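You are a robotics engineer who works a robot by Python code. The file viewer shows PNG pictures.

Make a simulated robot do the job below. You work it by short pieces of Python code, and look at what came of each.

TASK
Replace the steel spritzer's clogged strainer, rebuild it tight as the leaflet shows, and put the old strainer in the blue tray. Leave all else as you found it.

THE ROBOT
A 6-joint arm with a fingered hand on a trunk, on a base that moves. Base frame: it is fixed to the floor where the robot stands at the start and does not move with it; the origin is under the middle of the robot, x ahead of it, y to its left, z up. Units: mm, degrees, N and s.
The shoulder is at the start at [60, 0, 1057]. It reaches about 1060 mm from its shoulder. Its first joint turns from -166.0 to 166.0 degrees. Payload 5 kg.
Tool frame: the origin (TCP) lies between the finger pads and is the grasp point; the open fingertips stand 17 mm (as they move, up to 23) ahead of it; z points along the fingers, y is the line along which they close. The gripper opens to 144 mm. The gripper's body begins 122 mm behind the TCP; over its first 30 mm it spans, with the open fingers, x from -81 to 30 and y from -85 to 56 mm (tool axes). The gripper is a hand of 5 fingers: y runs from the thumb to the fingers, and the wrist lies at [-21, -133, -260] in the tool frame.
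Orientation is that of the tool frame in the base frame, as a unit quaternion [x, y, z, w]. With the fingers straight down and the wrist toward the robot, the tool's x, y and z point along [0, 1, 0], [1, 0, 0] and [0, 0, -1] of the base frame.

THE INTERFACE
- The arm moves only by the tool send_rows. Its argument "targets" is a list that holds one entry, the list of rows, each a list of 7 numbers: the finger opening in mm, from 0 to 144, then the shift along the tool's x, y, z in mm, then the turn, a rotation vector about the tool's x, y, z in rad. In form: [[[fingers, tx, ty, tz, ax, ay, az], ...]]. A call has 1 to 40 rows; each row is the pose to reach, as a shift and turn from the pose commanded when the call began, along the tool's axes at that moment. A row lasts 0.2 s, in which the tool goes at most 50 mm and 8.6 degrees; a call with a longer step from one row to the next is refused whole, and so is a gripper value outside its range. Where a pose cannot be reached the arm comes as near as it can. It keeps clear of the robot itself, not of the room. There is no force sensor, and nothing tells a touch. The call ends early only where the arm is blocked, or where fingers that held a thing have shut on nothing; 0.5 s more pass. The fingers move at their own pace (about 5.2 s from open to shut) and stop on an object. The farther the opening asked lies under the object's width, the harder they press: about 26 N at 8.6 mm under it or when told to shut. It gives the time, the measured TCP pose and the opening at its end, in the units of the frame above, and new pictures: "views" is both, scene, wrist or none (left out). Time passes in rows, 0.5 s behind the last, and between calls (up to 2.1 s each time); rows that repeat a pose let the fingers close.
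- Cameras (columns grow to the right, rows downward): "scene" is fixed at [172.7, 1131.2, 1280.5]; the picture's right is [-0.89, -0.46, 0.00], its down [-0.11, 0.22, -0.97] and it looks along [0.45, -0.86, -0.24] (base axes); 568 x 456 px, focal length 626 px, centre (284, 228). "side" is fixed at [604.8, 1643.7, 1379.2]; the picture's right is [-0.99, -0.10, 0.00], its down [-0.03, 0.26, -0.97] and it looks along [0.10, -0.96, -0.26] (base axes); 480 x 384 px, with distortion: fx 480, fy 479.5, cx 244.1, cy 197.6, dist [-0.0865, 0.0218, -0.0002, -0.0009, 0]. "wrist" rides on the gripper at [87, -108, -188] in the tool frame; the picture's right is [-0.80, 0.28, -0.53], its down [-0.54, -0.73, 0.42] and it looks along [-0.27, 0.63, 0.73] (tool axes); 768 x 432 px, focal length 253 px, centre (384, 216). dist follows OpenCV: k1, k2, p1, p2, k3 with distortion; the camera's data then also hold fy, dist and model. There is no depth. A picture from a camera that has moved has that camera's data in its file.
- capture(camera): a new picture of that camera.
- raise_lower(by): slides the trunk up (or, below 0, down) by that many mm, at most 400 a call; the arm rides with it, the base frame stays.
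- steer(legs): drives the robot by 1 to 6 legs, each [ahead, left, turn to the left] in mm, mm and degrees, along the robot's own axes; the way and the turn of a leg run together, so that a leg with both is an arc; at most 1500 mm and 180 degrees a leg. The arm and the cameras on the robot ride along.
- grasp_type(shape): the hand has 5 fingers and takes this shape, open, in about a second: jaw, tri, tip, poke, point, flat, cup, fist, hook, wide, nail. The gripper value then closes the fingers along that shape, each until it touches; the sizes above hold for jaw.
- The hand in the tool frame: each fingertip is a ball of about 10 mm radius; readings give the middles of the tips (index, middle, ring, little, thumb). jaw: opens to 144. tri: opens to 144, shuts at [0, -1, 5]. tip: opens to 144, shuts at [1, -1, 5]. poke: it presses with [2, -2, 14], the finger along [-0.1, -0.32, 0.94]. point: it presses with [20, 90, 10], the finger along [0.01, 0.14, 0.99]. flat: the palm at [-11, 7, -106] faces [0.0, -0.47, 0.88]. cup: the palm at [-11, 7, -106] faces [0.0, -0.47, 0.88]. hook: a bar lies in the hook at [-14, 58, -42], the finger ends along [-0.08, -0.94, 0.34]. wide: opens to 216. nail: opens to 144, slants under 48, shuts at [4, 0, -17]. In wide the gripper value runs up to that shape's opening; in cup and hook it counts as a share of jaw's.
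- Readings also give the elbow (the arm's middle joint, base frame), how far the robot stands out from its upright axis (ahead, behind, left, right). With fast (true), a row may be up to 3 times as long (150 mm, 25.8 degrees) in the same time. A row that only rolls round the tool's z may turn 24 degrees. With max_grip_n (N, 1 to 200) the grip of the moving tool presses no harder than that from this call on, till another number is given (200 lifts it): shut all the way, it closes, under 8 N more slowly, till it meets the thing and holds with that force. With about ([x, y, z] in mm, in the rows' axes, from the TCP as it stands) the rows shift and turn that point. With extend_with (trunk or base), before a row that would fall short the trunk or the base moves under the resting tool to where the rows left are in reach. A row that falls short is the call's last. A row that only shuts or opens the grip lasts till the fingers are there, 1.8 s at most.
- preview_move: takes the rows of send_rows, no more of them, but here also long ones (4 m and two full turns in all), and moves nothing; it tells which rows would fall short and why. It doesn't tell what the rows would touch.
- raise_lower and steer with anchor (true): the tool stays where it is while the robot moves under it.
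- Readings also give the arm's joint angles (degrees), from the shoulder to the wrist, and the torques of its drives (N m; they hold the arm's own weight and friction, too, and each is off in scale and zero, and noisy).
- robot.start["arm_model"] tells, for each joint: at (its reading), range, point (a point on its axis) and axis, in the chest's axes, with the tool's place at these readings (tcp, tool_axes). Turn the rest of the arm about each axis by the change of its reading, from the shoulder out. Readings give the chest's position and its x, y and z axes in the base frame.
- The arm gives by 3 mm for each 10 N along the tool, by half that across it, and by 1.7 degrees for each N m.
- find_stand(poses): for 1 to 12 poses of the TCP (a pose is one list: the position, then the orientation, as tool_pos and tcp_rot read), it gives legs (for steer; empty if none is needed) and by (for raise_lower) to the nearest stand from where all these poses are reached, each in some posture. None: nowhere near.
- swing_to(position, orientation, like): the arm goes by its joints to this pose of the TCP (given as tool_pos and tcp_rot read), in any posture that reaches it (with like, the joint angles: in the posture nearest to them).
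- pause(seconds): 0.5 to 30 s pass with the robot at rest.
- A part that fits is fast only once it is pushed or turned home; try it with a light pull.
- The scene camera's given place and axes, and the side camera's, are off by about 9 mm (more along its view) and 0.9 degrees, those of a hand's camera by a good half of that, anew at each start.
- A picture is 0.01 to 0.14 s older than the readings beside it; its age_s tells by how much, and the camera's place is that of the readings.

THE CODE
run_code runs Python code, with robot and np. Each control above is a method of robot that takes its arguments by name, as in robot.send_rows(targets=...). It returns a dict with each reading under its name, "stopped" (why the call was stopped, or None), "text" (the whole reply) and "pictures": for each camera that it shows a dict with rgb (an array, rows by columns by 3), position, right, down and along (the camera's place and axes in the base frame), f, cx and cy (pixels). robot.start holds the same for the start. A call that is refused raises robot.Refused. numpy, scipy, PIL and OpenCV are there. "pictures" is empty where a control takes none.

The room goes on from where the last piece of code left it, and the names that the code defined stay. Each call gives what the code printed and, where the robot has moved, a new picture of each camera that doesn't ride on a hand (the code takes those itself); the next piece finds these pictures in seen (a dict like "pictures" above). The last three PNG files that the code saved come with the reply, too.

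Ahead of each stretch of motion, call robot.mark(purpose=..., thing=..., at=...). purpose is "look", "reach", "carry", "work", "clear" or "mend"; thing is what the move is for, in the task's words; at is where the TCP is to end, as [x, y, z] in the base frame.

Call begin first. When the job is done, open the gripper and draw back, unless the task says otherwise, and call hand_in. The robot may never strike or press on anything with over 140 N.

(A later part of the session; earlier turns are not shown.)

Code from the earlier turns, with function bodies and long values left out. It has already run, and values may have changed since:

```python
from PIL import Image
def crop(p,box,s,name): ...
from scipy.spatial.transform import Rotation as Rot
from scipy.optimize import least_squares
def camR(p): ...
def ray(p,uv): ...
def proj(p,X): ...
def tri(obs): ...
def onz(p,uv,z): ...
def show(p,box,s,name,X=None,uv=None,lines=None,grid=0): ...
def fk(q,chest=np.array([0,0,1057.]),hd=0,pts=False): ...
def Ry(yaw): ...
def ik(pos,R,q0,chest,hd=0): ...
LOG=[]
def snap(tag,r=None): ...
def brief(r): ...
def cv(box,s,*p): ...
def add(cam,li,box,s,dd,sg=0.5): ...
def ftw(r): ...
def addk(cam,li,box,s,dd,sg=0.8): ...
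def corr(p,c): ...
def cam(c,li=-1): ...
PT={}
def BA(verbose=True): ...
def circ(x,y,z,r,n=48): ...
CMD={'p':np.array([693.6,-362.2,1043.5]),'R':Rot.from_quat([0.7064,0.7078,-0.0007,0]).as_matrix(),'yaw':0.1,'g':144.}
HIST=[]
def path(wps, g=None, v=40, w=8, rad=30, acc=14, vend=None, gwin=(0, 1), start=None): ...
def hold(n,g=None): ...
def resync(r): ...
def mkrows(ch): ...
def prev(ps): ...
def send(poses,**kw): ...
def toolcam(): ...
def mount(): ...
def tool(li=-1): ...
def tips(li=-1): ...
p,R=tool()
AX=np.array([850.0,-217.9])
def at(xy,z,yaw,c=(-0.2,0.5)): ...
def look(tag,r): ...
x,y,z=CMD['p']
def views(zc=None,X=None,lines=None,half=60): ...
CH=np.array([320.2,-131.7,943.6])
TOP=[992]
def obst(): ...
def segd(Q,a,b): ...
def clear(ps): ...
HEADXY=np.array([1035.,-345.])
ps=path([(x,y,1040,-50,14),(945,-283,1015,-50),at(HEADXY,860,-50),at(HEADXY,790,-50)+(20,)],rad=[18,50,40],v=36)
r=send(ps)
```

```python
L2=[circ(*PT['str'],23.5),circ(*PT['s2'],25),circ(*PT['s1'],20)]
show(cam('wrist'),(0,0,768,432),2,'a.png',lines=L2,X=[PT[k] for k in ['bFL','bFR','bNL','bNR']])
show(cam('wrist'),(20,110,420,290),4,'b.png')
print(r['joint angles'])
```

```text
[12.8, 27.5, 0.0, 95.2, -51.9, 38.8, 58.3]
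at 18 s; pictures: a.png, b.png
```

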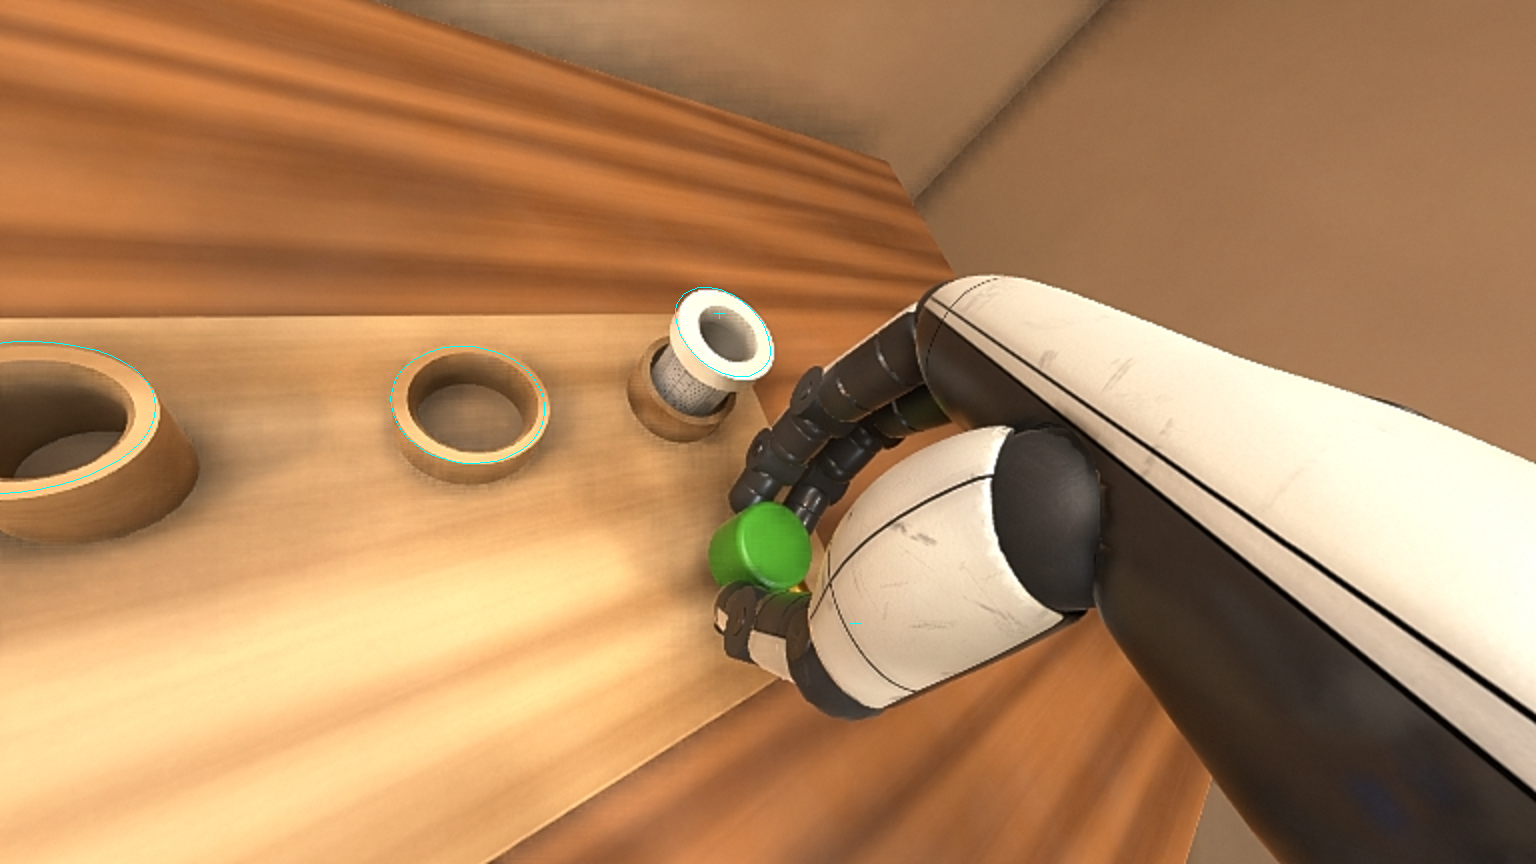

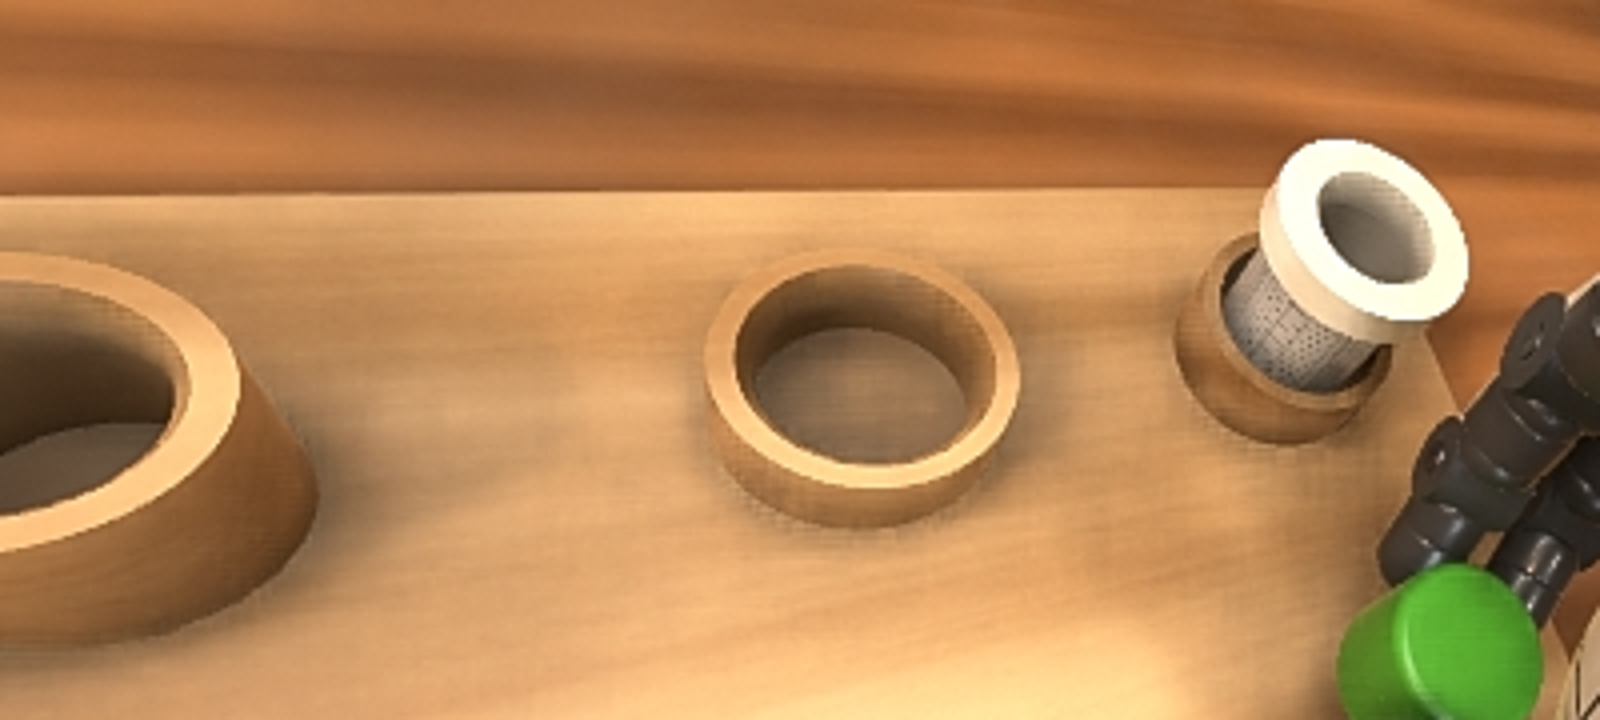

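```python
def fitc(p,box,s,pts,z,r=None):
    Q=np.array([onz(p,cv(box,s,*a),z)[:2] for a in pts]); c0=Q.mean(0)
    if r is None: f=least_squares(lambda v:np.linalg.norm(Q-v[:2],axis=1)-v[2],np.r_[c0,20])
    else:
        f0=least_squares(lambda v:np.linalg.norm(Q-v[:2],axis=1)-v[2],np.r_[c0,20])
        f=least_squares(lambda v:np.linalg.norm(Q-v[:2],axis=1)-r,f0.x[:2])
    return f.x,round(float(np.abs(f.fun).max()),2)
w=cam('wrist',7)
print('s2 in',fitc(w,(20,110),4,[(735,365),(862,263),(997,370),(866,465),(770,432),(960,430)],781.7))
print('s1 in',fitc(w,(20,110),4,[(20,283),(120,304),(188,390),(130,467),(0,514)],796.5))
print('s1 out',fitc(w,(20,110),4,[(20,252),(150,281),(239,385),(170,484),(0,552)],796.5))
print('str out',fitc(w,(20,110),4,[(1340,139),(1277,205),(1405,322),(1468,258),(1320,285),(1420,174)],821))
print('str in',fitc(w,(20,110),4,[(1355,171),(1319,208),(1395,284),(1436,245)],821))
ps=path([at(HEADXY,775,-50)],v=6)
r=send(ps); look('headdown',r)
views(790,lines=[circ(*HEADXY,760,18.5)],half=36)
```

```text
s2 in (array([1130.6 , -260.36,   21.53]), 0.95)
s1 in (array([1136.  , -165.31,   15.66]), 0.08)
s1 out (array([1135.96, -164.79,   20.29]), 0.19)
str out (array([1123.74, -355.82,   24.09]), 0.35)
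str in (array([1124.04, -356.65,   14.81]), 0.13)
rows 3 t 18.9 cmd [1034.83 -344.49  775.  ] -50.0 err [ 1.07 -1.01  2.5 ] [-0.18 -0.19 -0.23] w 28.2 stop None
   tips [[12.8, 22.7, 6.7], [-12.7, 23.4, 5.2], [0.4, -25.7, 4.4]] tq [2.38, -25.71, -0.24, -14.61, -1.04, -0.87, 0.18] chest [320.1, -132.3, 945.0]
   !! joints allow a turn about the tool's z of [90.0, -20.0]
8 headdown tool [1034.41 -346.26  776.32] err [-0.43 -1.77  1.32] [-0.11 -0.14 -0.07]
at 19 s; pictures: scene, side, a.png, b.png
```

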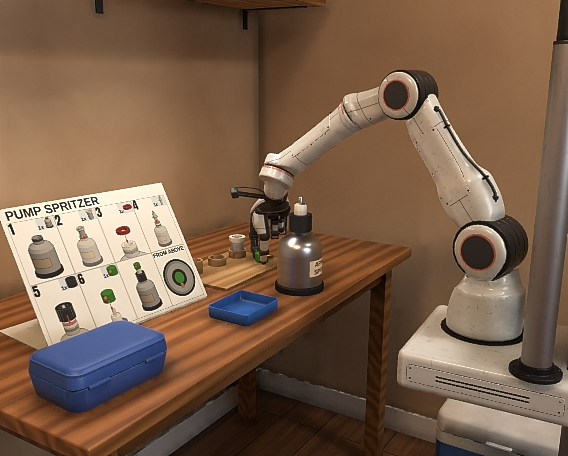

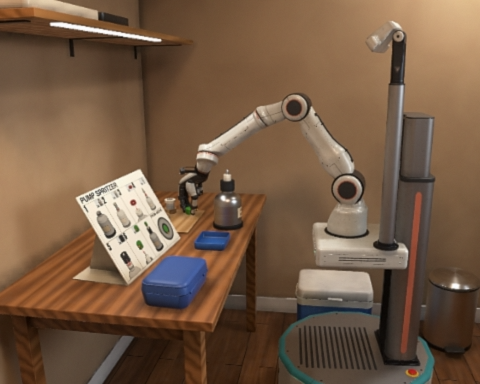

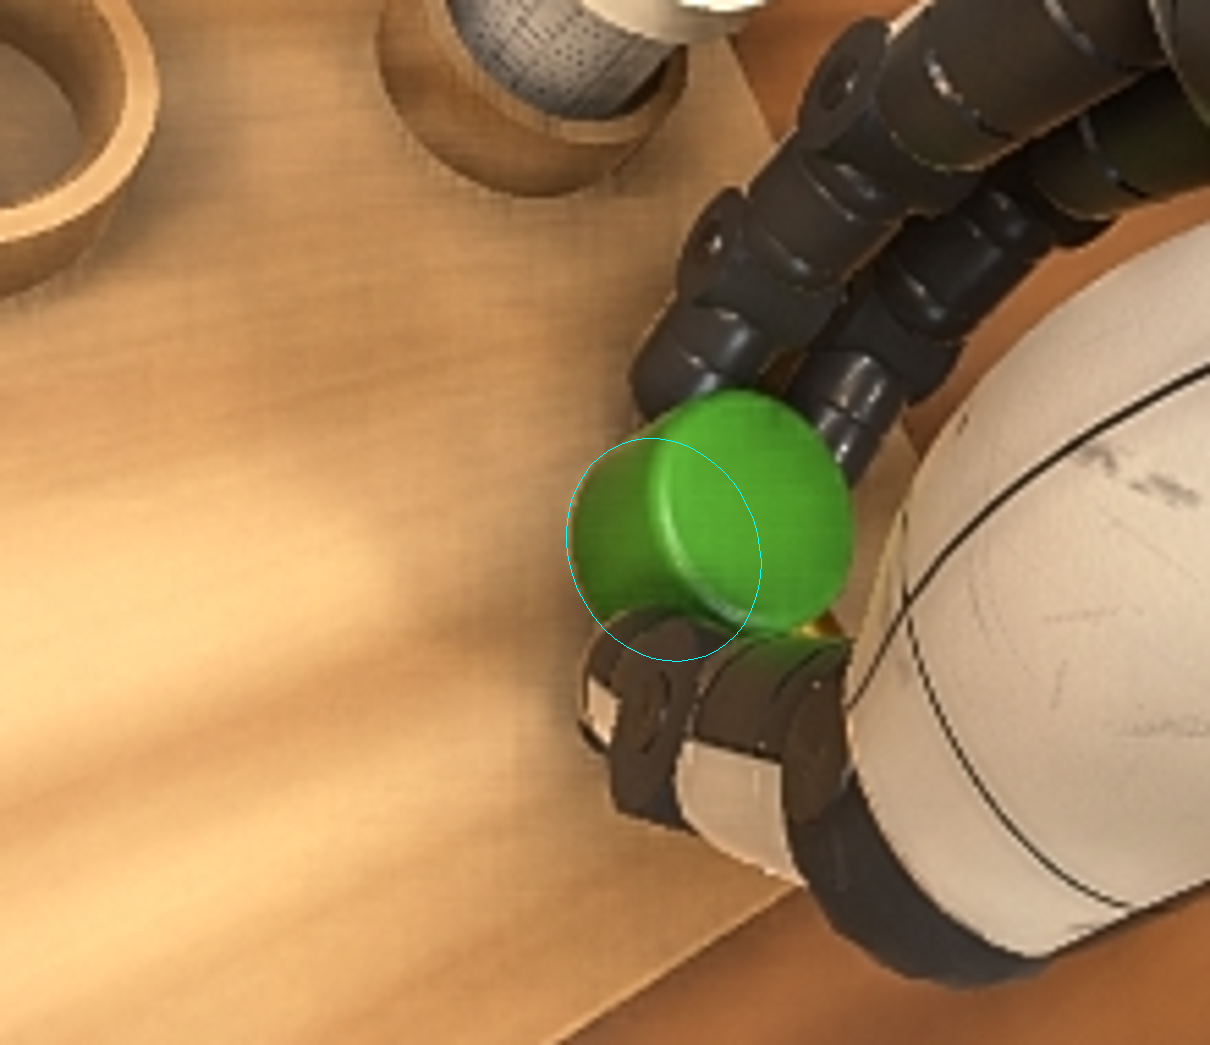

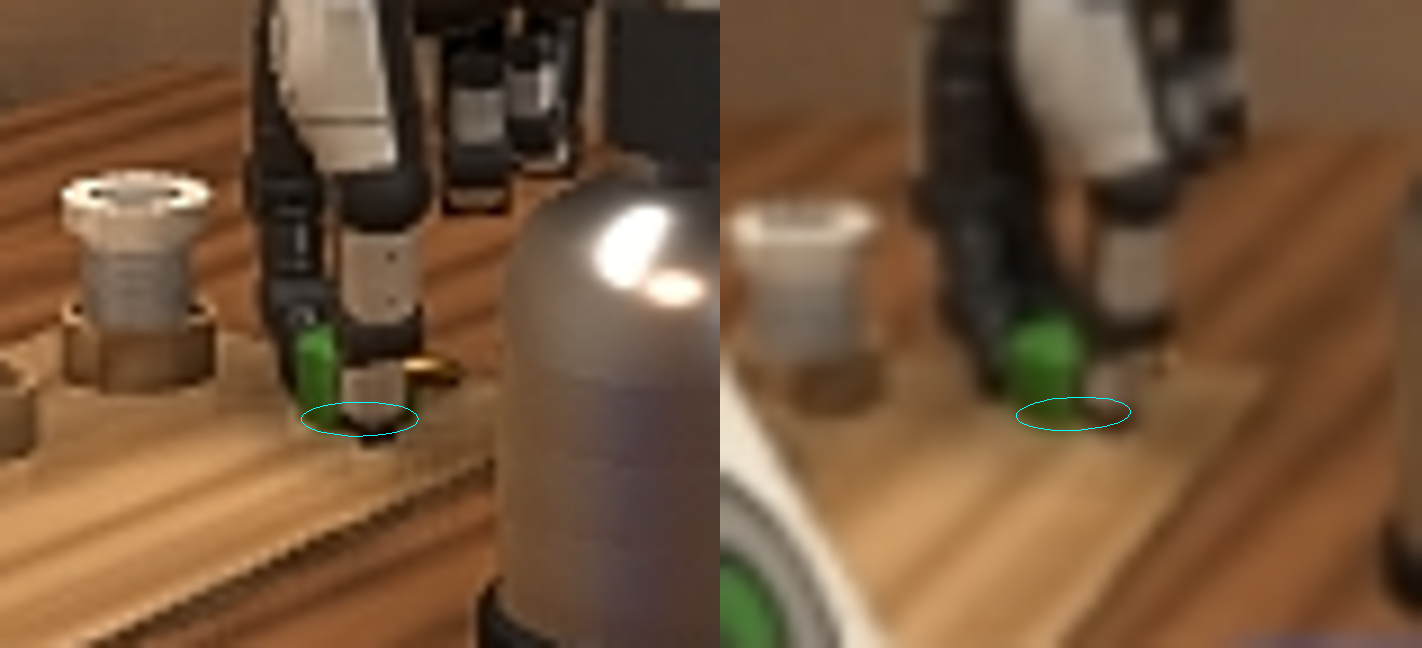

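```python
HEADPUT=dict(CMD)
x,y,z=CMD['p']
ps0=hold(1,54)
ps1=path([(x,y,850,-50,24),(955,-290,1000,-85),at(AX,1040,-125),at(AX,930,-130)+(20,)],rad=[40,60,35],v=36,start=(x,y,z,-50,54),g=76,gwin=(0.2,1))
clear(ps1); print(prev(ps0+ps1)['text'][:200])
test=ps1[::3]+[(np.array(at(AX,930,a)[:3]),a,76) for a in range(-130,111,10)]
print(len(ps1[::3]),prev(test)['text'][:200])
```

```text
n 21 min q6 38 {('fore', 'bottle'): (35, 0), ('wrist', 'bottle'): (42, 0), ('palm', 'bottle'): (1, 20), ('ring', 'bottle'): (1, 20), ('thumb', 'bottle'): (-1, 20)}
every row is in reach
fingertips at the last pose, as now bent (base frame): [[846.0, -244.0, 924.0], [825.0, -228.0, 924.0], [826.0, -190.0, 1022.0], [815.0, -178.0, 1029.0], [868.0, -199.0, 925.0]]
7 every row is in reach
fingertips at the last pose, as now bent (base frame): [[830.0, -203.0, 923.0], [854.0, -193.0, 924.0], [885.0, -212.0, 1022.0], [901.0, -209.0, 1030.0], [858.0, -244.0, 926.0]]
at 19 s; pictures: scene, side
```

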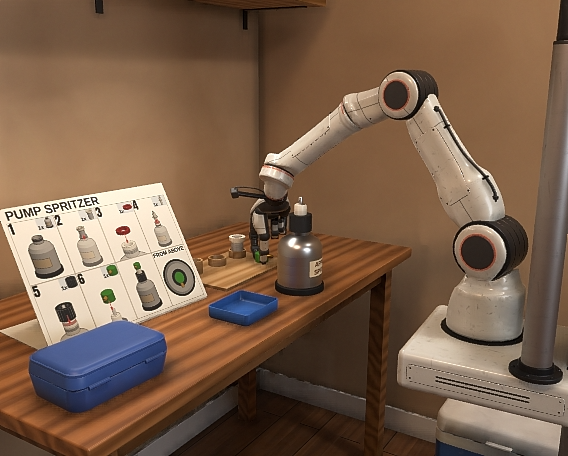

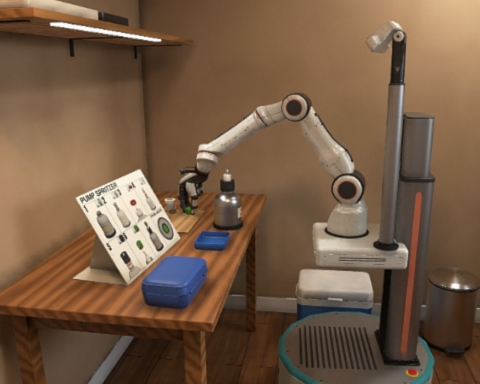

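```python
robot.mark(purpose='clear',thing='spritzer head',at=[1035,-345,776])
r=send(ps0); look('headrel',r)
robot.mark(purpose='reach',thing='spritzer collar',at=[850,-218,930])
r=send(ps1); look('collarpre',r)
views(930,lines=[circ(*AX,943,28),circ(*AX,900,28),circ(*AX,971,16)],half=40)
show(cam('wrist'),(0,0,768,432),1.6,'c.png',lines=L2+[circ(*HEADXY,786,18)],X=[PT[k] for k in ['bFL','bFR','bNL','bNR']])
```

```text
rows 1 t 21.0 cmd [1034.83 -344.49  775.  ] -50.0 err [-0.73 -1.71  0.8 ] [-0.18 -0.19 -0.23] w 46.8 stop None
   tips [[12.4, 32.0, 5.0], [-11.8, 32.2, 4.0], [1.1, -27.6, 3.2]] tq [0.66, -27.26, -0.36, -14.45, -1.19, -0.83, 0.19] chest [320.2, -132.3, 944.9]
   !! joints allow a turn about the tool's z of [90.0, -20.0]
9 headrel tool [1034.28 -346.59  775.98] err [-0.55 -2.1   0.98] [-0.11 -0.18 -0.13]
rows 21 t 25.9 cmd [ 850.47 -217.65  930.  ] -130.0 err [ 0.33 -1.45 -0.2 ] [-0.36  0.01 -0.24] w 71.6 stop None
   tips [[13.1, 48.0, 5.8], [-12.3, 47.3, 5.7], [-0.5, -49.5, 5.9]] tq [1.18, -22.55, -0.22, -13.62, -1.69, 0.06, 0.16] chest [320.0, -131.9, 944.9]
   !! joints allow a turn about the tool's z of [110.0, -110.0]
10 collarpre tool [ 850.   -217.31  929.5 ] err [-0.48  0.34 -0.5 ] [-0.23 -0.05 -0.25]
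at 26 s; pictures: scene, side, a.png, b.png, c.png
```

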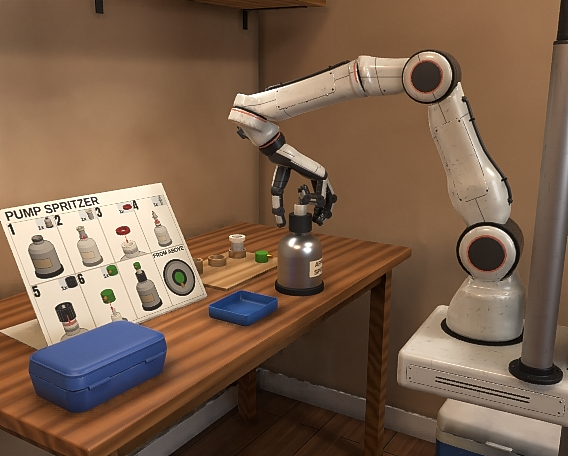

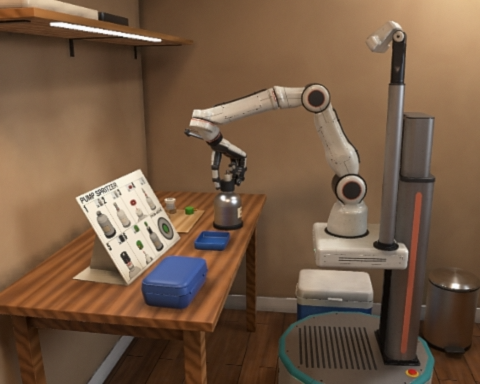

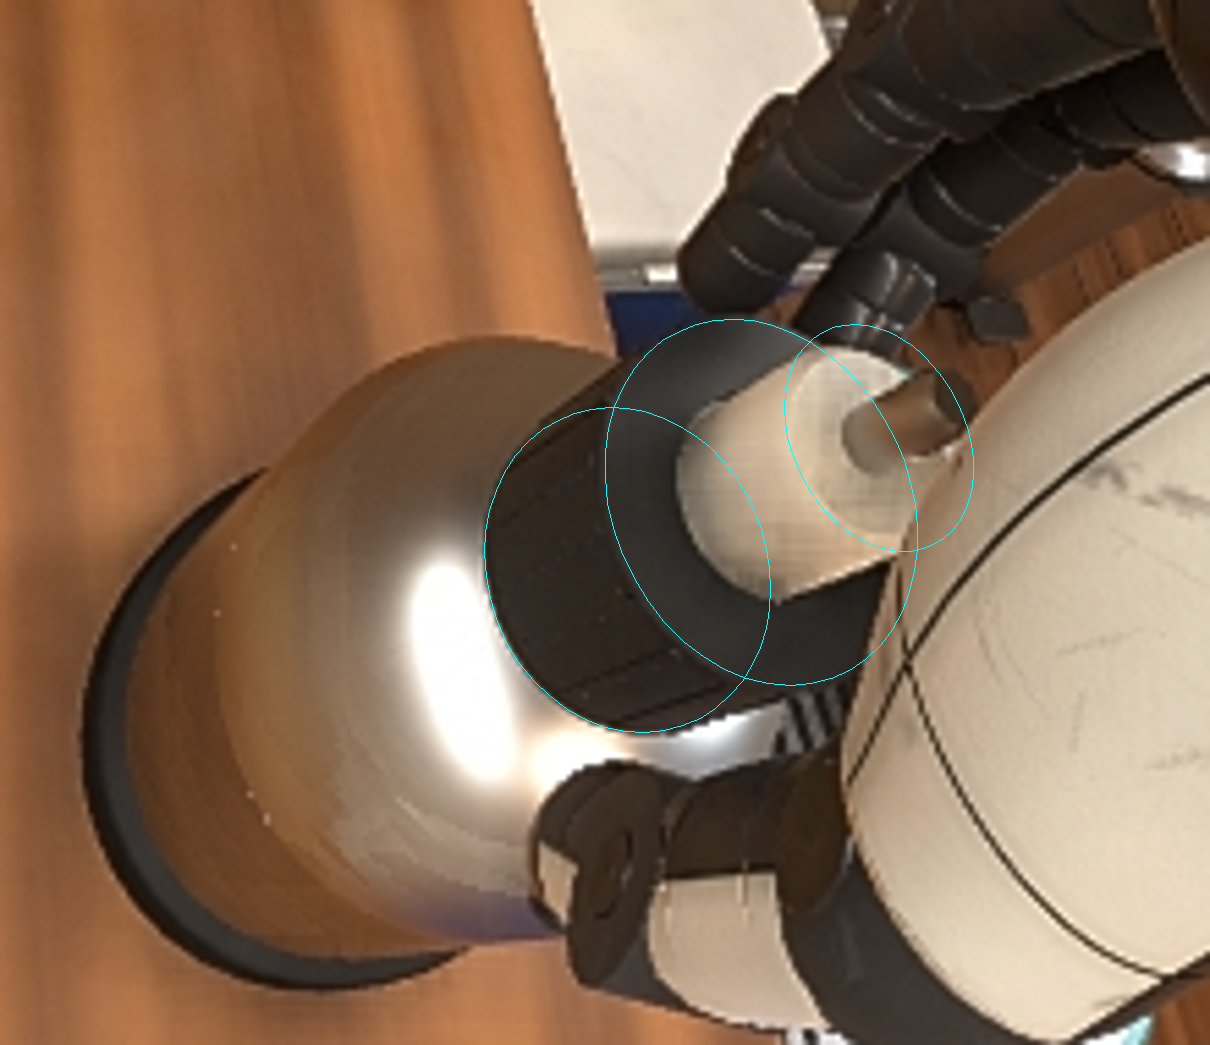

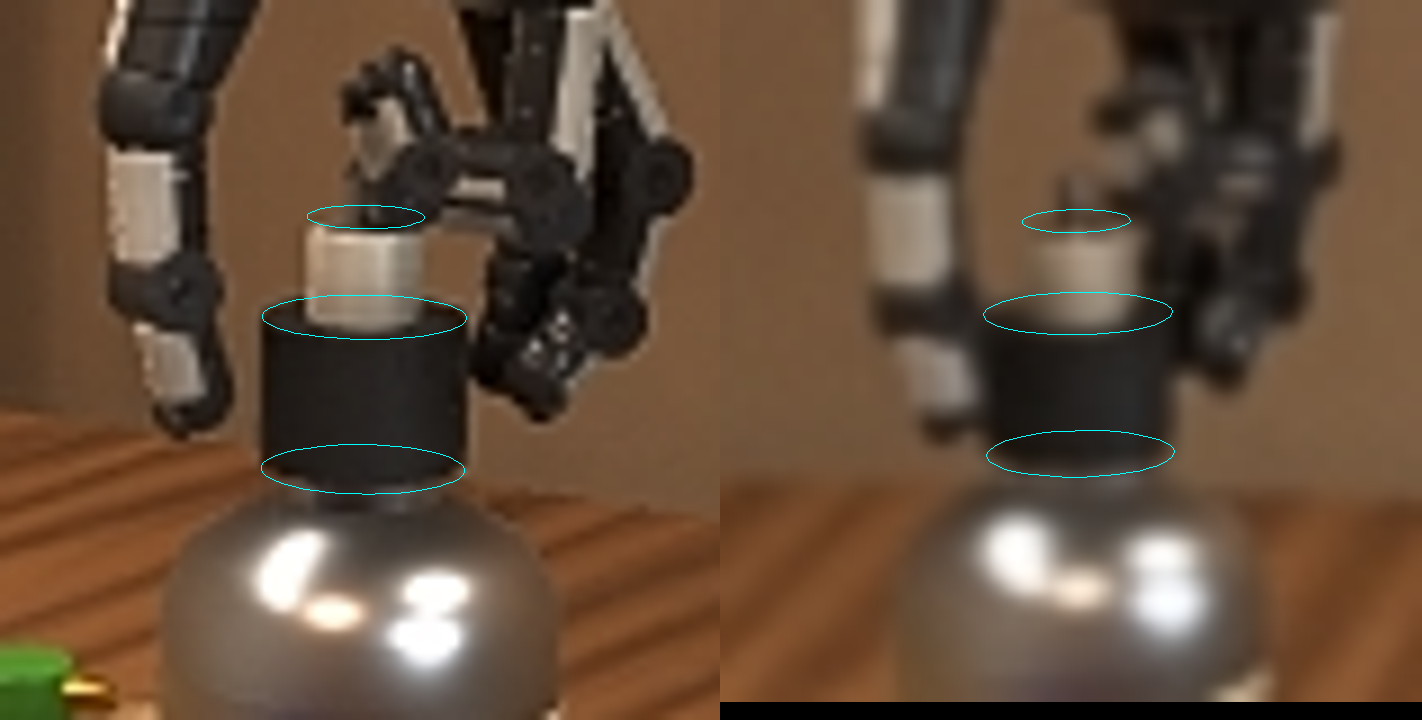

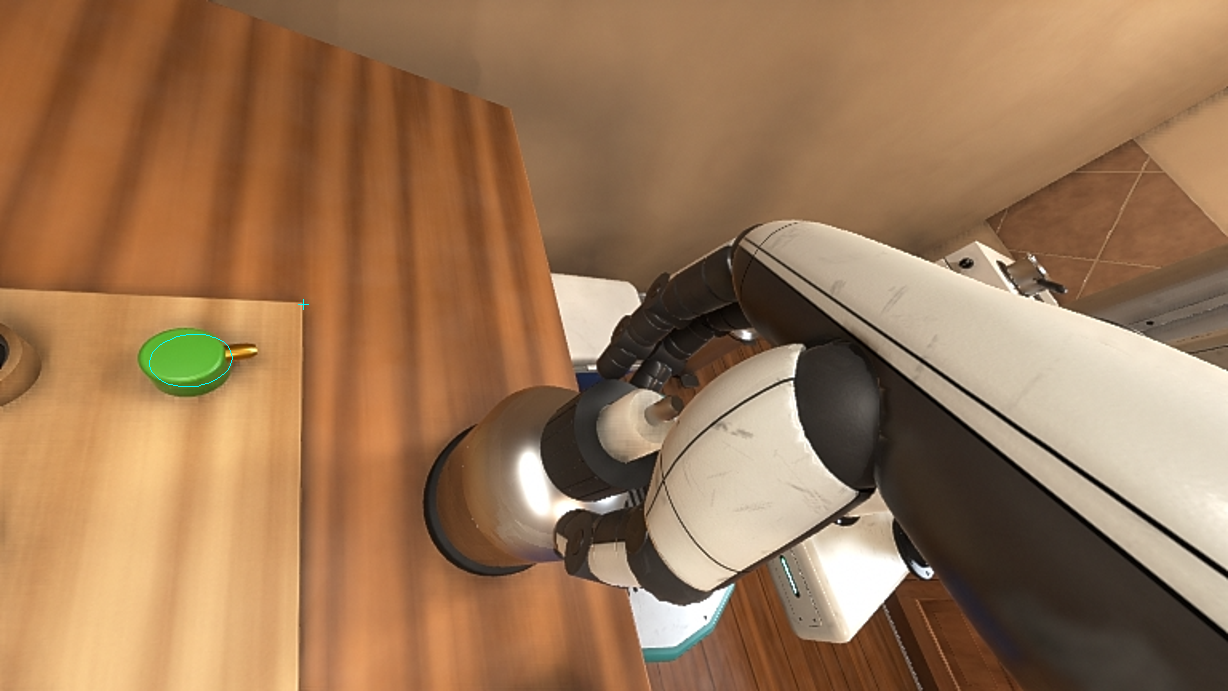

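```python
CMD['R']=Rot.from_rotvec(np.radians([-0.2,-0.12,-0.22])).as_matrix()@CMD['R']; CMD['p']=CMD['p']+[-0.3,-0.3,-0.5]
CC=(0,0.2)
def pose(xy,z,yaw,g,c=None):
    a=at(xy,z,yaw,CC if c is None else c); return (np.array(a[:3]),yaw,g)
r=send([pose(AX,929.5,-130,76)]+[pose(AX,929.5,-130,0)]*2,max_grip_n=26); look('collargrip',r)
robot.mark(purpose='work',thing='spritzer collar',at=[850,-218,930])
r=send([pose(AX,929.5+0.5*(a+130)/50,a,0) for a in [-128,-124,-118,-111,-103,-95,-87,-80]]); look('turn1',r)
LC=[circ(*AX,943,28),circ(*AX,900,28)]
views(890,lines=LC,X=[PT['labTL'],PT['labBL']],half=60)
```

```text
rows 3 t 28.4 cmd [ 850.13 -217.75  929.5 ] -130 err [-0.83 -0.55 -0.8 ] [-0.22  0.08 -0.13] w 45.1 stop None
   tips [[12.7, 34.0, 5.9], [-12.4, 33.8, 5.2], [1.2, -34.5, 4.7]] tq [-0.27, -24.03, -0.69, -14.44, -1.66, 0.47, 0.08] chest [320.1, -132.0, 944.9]
   !! joints allow a turn about the tool's z of [110.0, -110.0]
11 collargrip tool [ 849.46 -218.28  929.5 ] err [-0.67 -0.53 -0.  ] [-0.22  0.06  0.03]
rows 8 t 30.5 cmd [ 849.97 -217.7   930.  ] -80 err [ 0.53 -0.2  -0.8 ] [-0.13  0.22  0.33] w 44.2 stop None
   tips [[12.7, 34.0, 5.9], [-12.4, 33.8, 5.2], [-0.9, -34.6, 4.8]] tq [-0.29, -18.62, -0.4, -17.24, -1.97, -0.48, 0.2] chest [319.9, -132.2, 944.9]
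   !! joints allow a turn about the tool's z of [160.0, -60.0]
12 turn1 tool [ 850.2  -219.22  929.27] err [ 0.23 -1.52 -0.73] [-0.16  0.32  0.37]
at 30 s; pictures: scene, side, a.png, b.png
```

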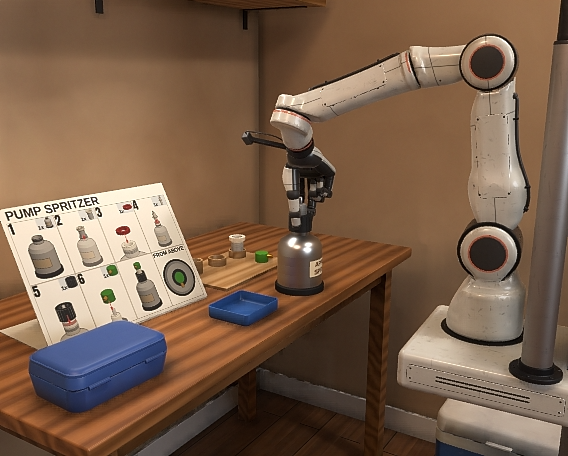

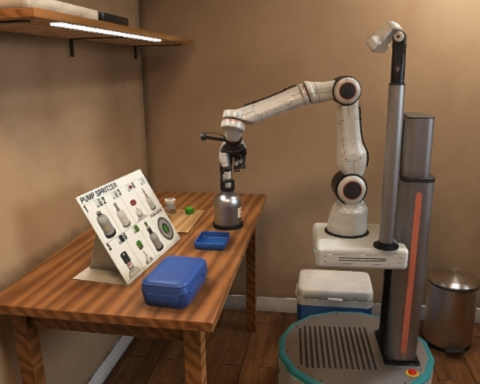

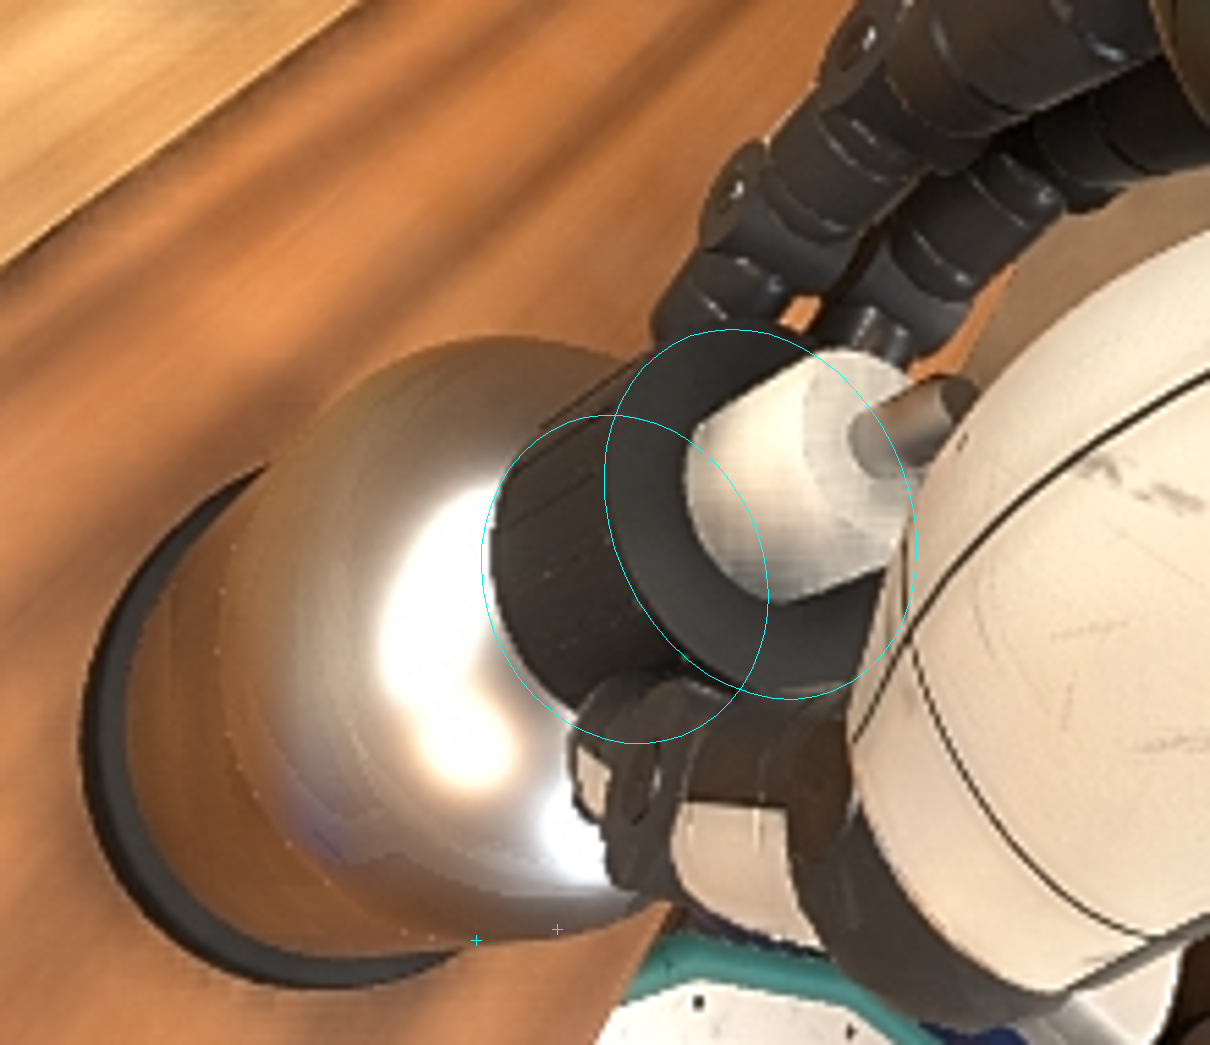

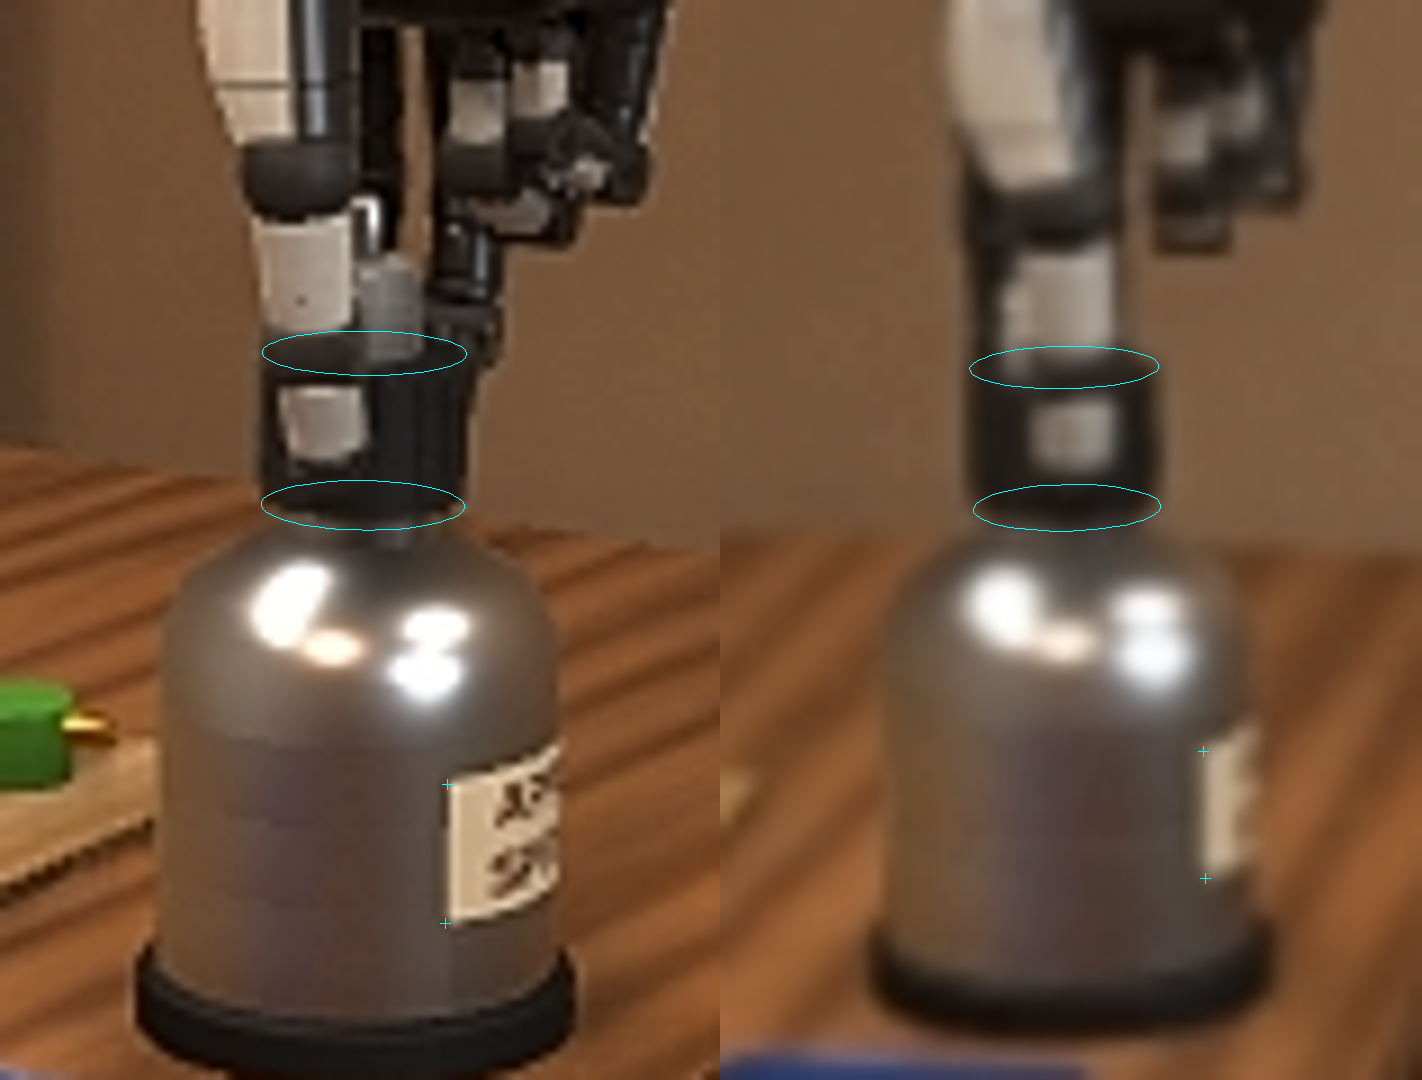

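```python
def turn(y1,z1,g=0,step=8,xy=None):
    y0=CMD['yaw'];z0=CMD['p'][2]; n=int(np.ceil(abs(y1-y0)/step))+1
    wv=np.ones(n);wv[0]=wv[-1]=.5; t=np.cumsum(wv)/wv.sum()
    return [pose(AX if xy is None else xy,z0+(z1-z0)*k,y0+(y1-y0)*k,g) for k in t]
r=send(turn(30,932.5)); look('turn2',r)
views(890,lines=LC,X=[PT['labTL'],PT['labBL']],half=60)
def strip(lis,c,box,s,name):
    ims=[show(LOG[i][c],box,s,name) for i in lis]; im=Image.new('RGB',(sum(a.width for a in ims),ims[0].height))
    for k,a in enumerate(ims): im.paste(a,(k*a.width,0))
    im.save(name)
strip([11,13],'wrist',(330,225,440,325),7,'c.png')
```

```text
rows 15 t 33.9 cmd [ 849.83 -218.    932.5 ] 30.0 err [-1.43 -1.6  -1.3 ] [ 0.14 -0.21  0.16] w 43.6 stop None
   tips [[12.7, 34.0, 5.9], [-12.4, 33.8, 5.2], [0.8, -34.2, 5.4]] tq [0.22, -19.45, -0.4, -19.39, 3.22, 1.38, 0.44] chest [320.1, -132.5, 944.9]
   !! joints allow a turn about the tool's z of [30.0, -70.0]
13 turn2 tool [ 849.74 -218.69  931.31] err [-0.08 -0.69 -1.19] [-0.03 -0.42  0.25]
at 34 s; pictures: scene, side, a.png, b.png, c.png
```

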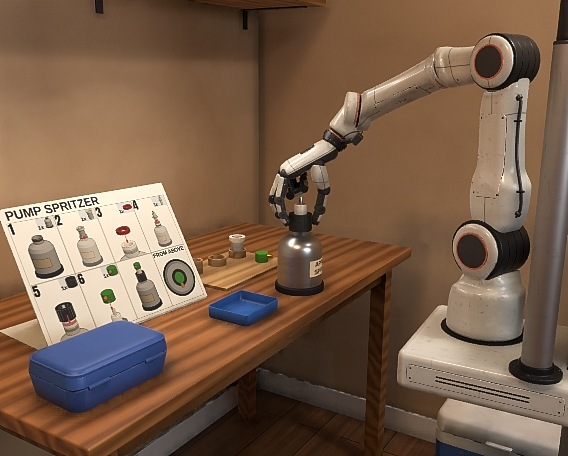

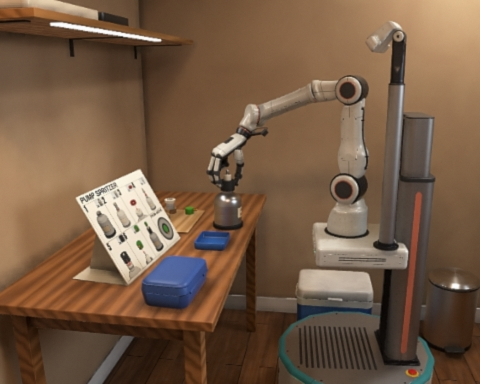

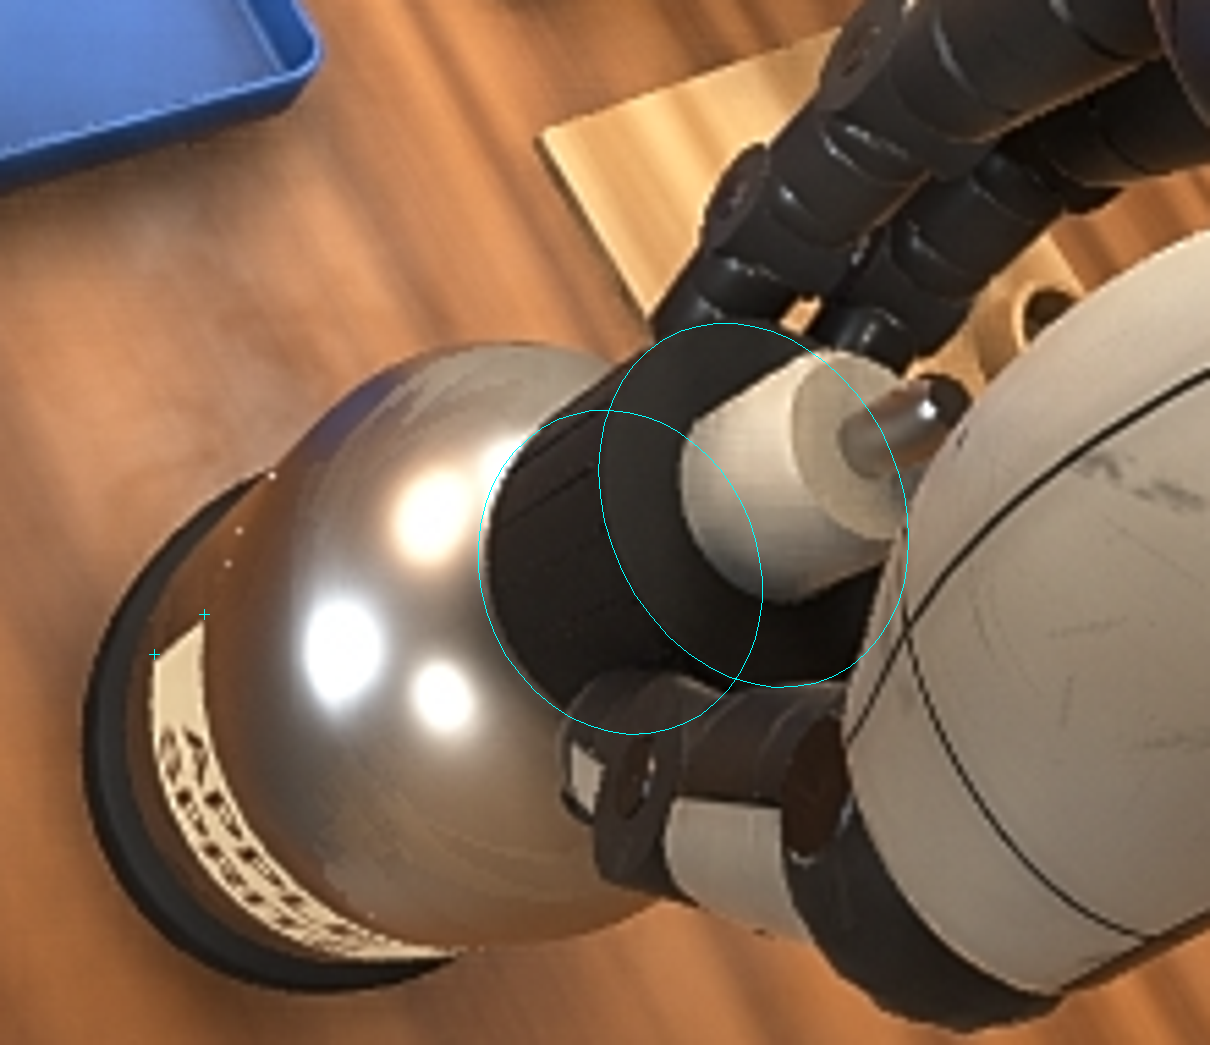

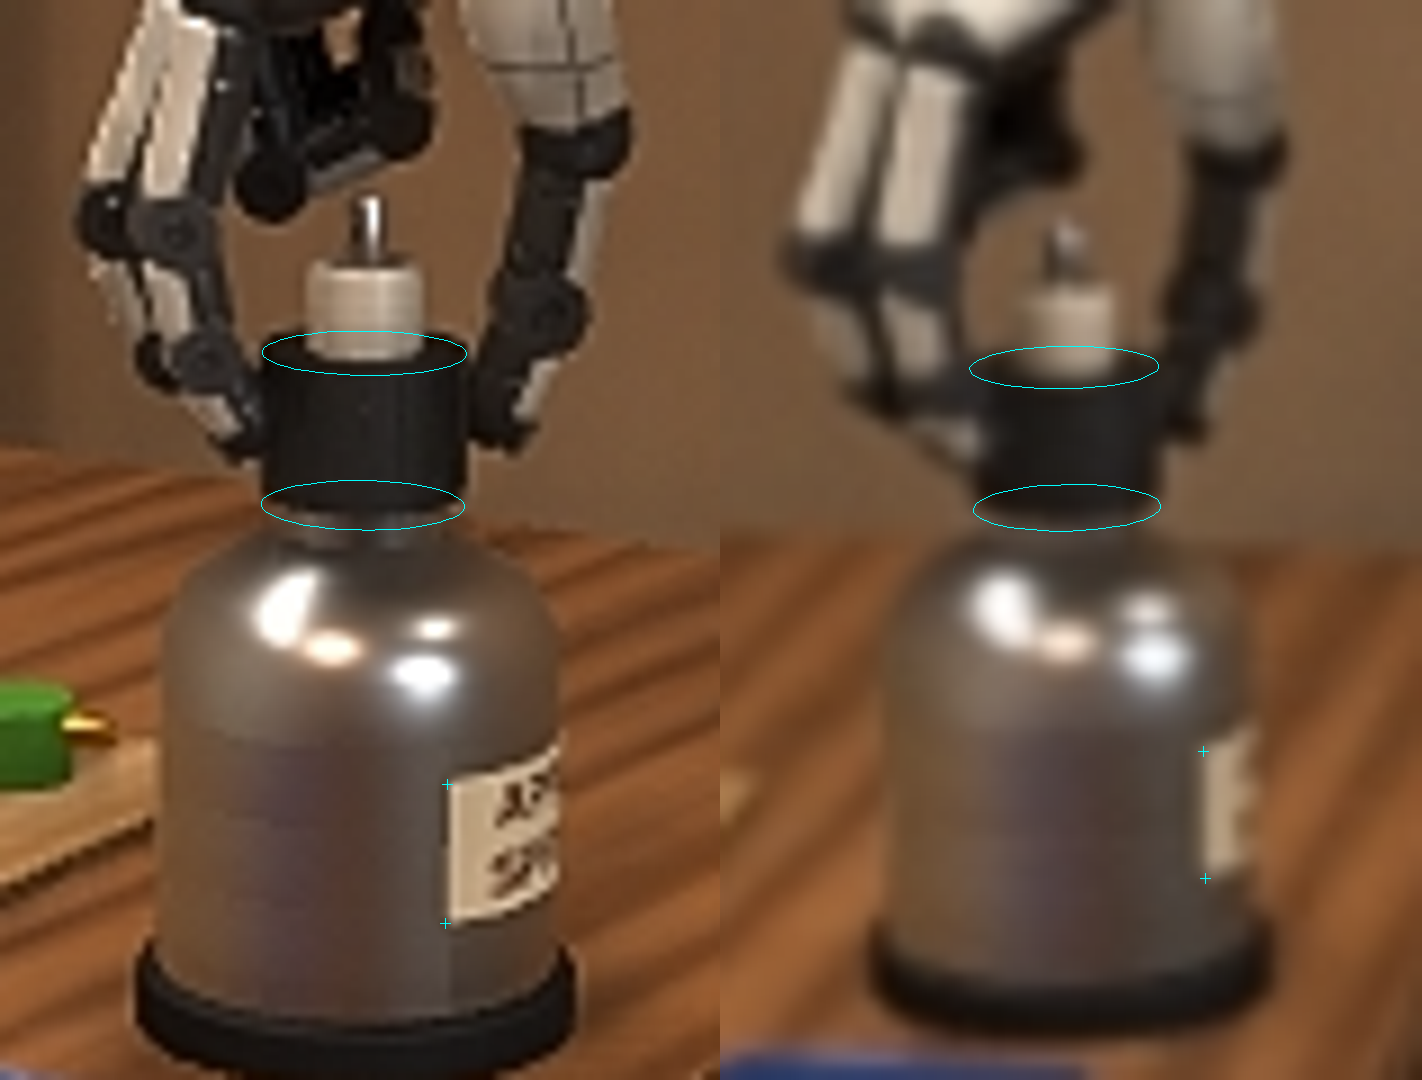

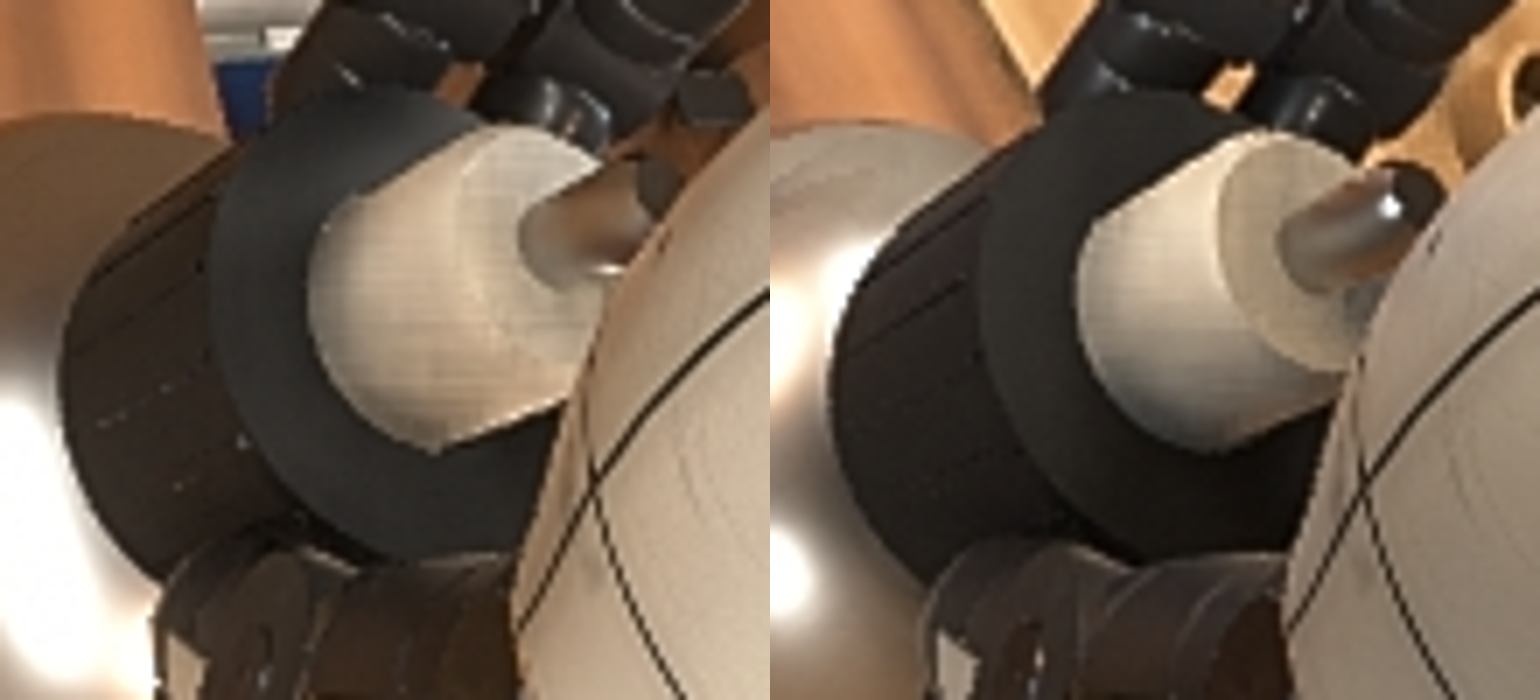

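```python
r=send(turn(90,935.5)); look('turn3',r)
views(890,lines=LC,X=[PT['labTL'],PT['labBL']],half=60)
strip([13,14],'wrist',(330,225,440,325),7,'c.png')
```

```text
rows 9 t 36.1 cmd [ 850.  -218.1  935.5] 90.0 err [ 0.6 -1.8 -3.9] [ 0.23 -0.23  0.23] w 43.4 stop None
   tips [[12.7, 34.0, 5.9], [-12.4, 33.8, 5.2], [0.8, -34.2, 5.4]] tq [1.41, -28.81, -0.33, -18.15, 3.38, 3.61, 0.44] chest [320.6, -132.4, 944.9]
   !! joints allow a turn about the tool's z of [100.0, -10.0]
14 turn3 tool [ 850.47 -219.12  932.38] err [ 0.47 -1.02 -3.12] [ 0.12 -0.29  0.11]
at 36 s; pictures: scene, side, a.png, b.png, c.png
```

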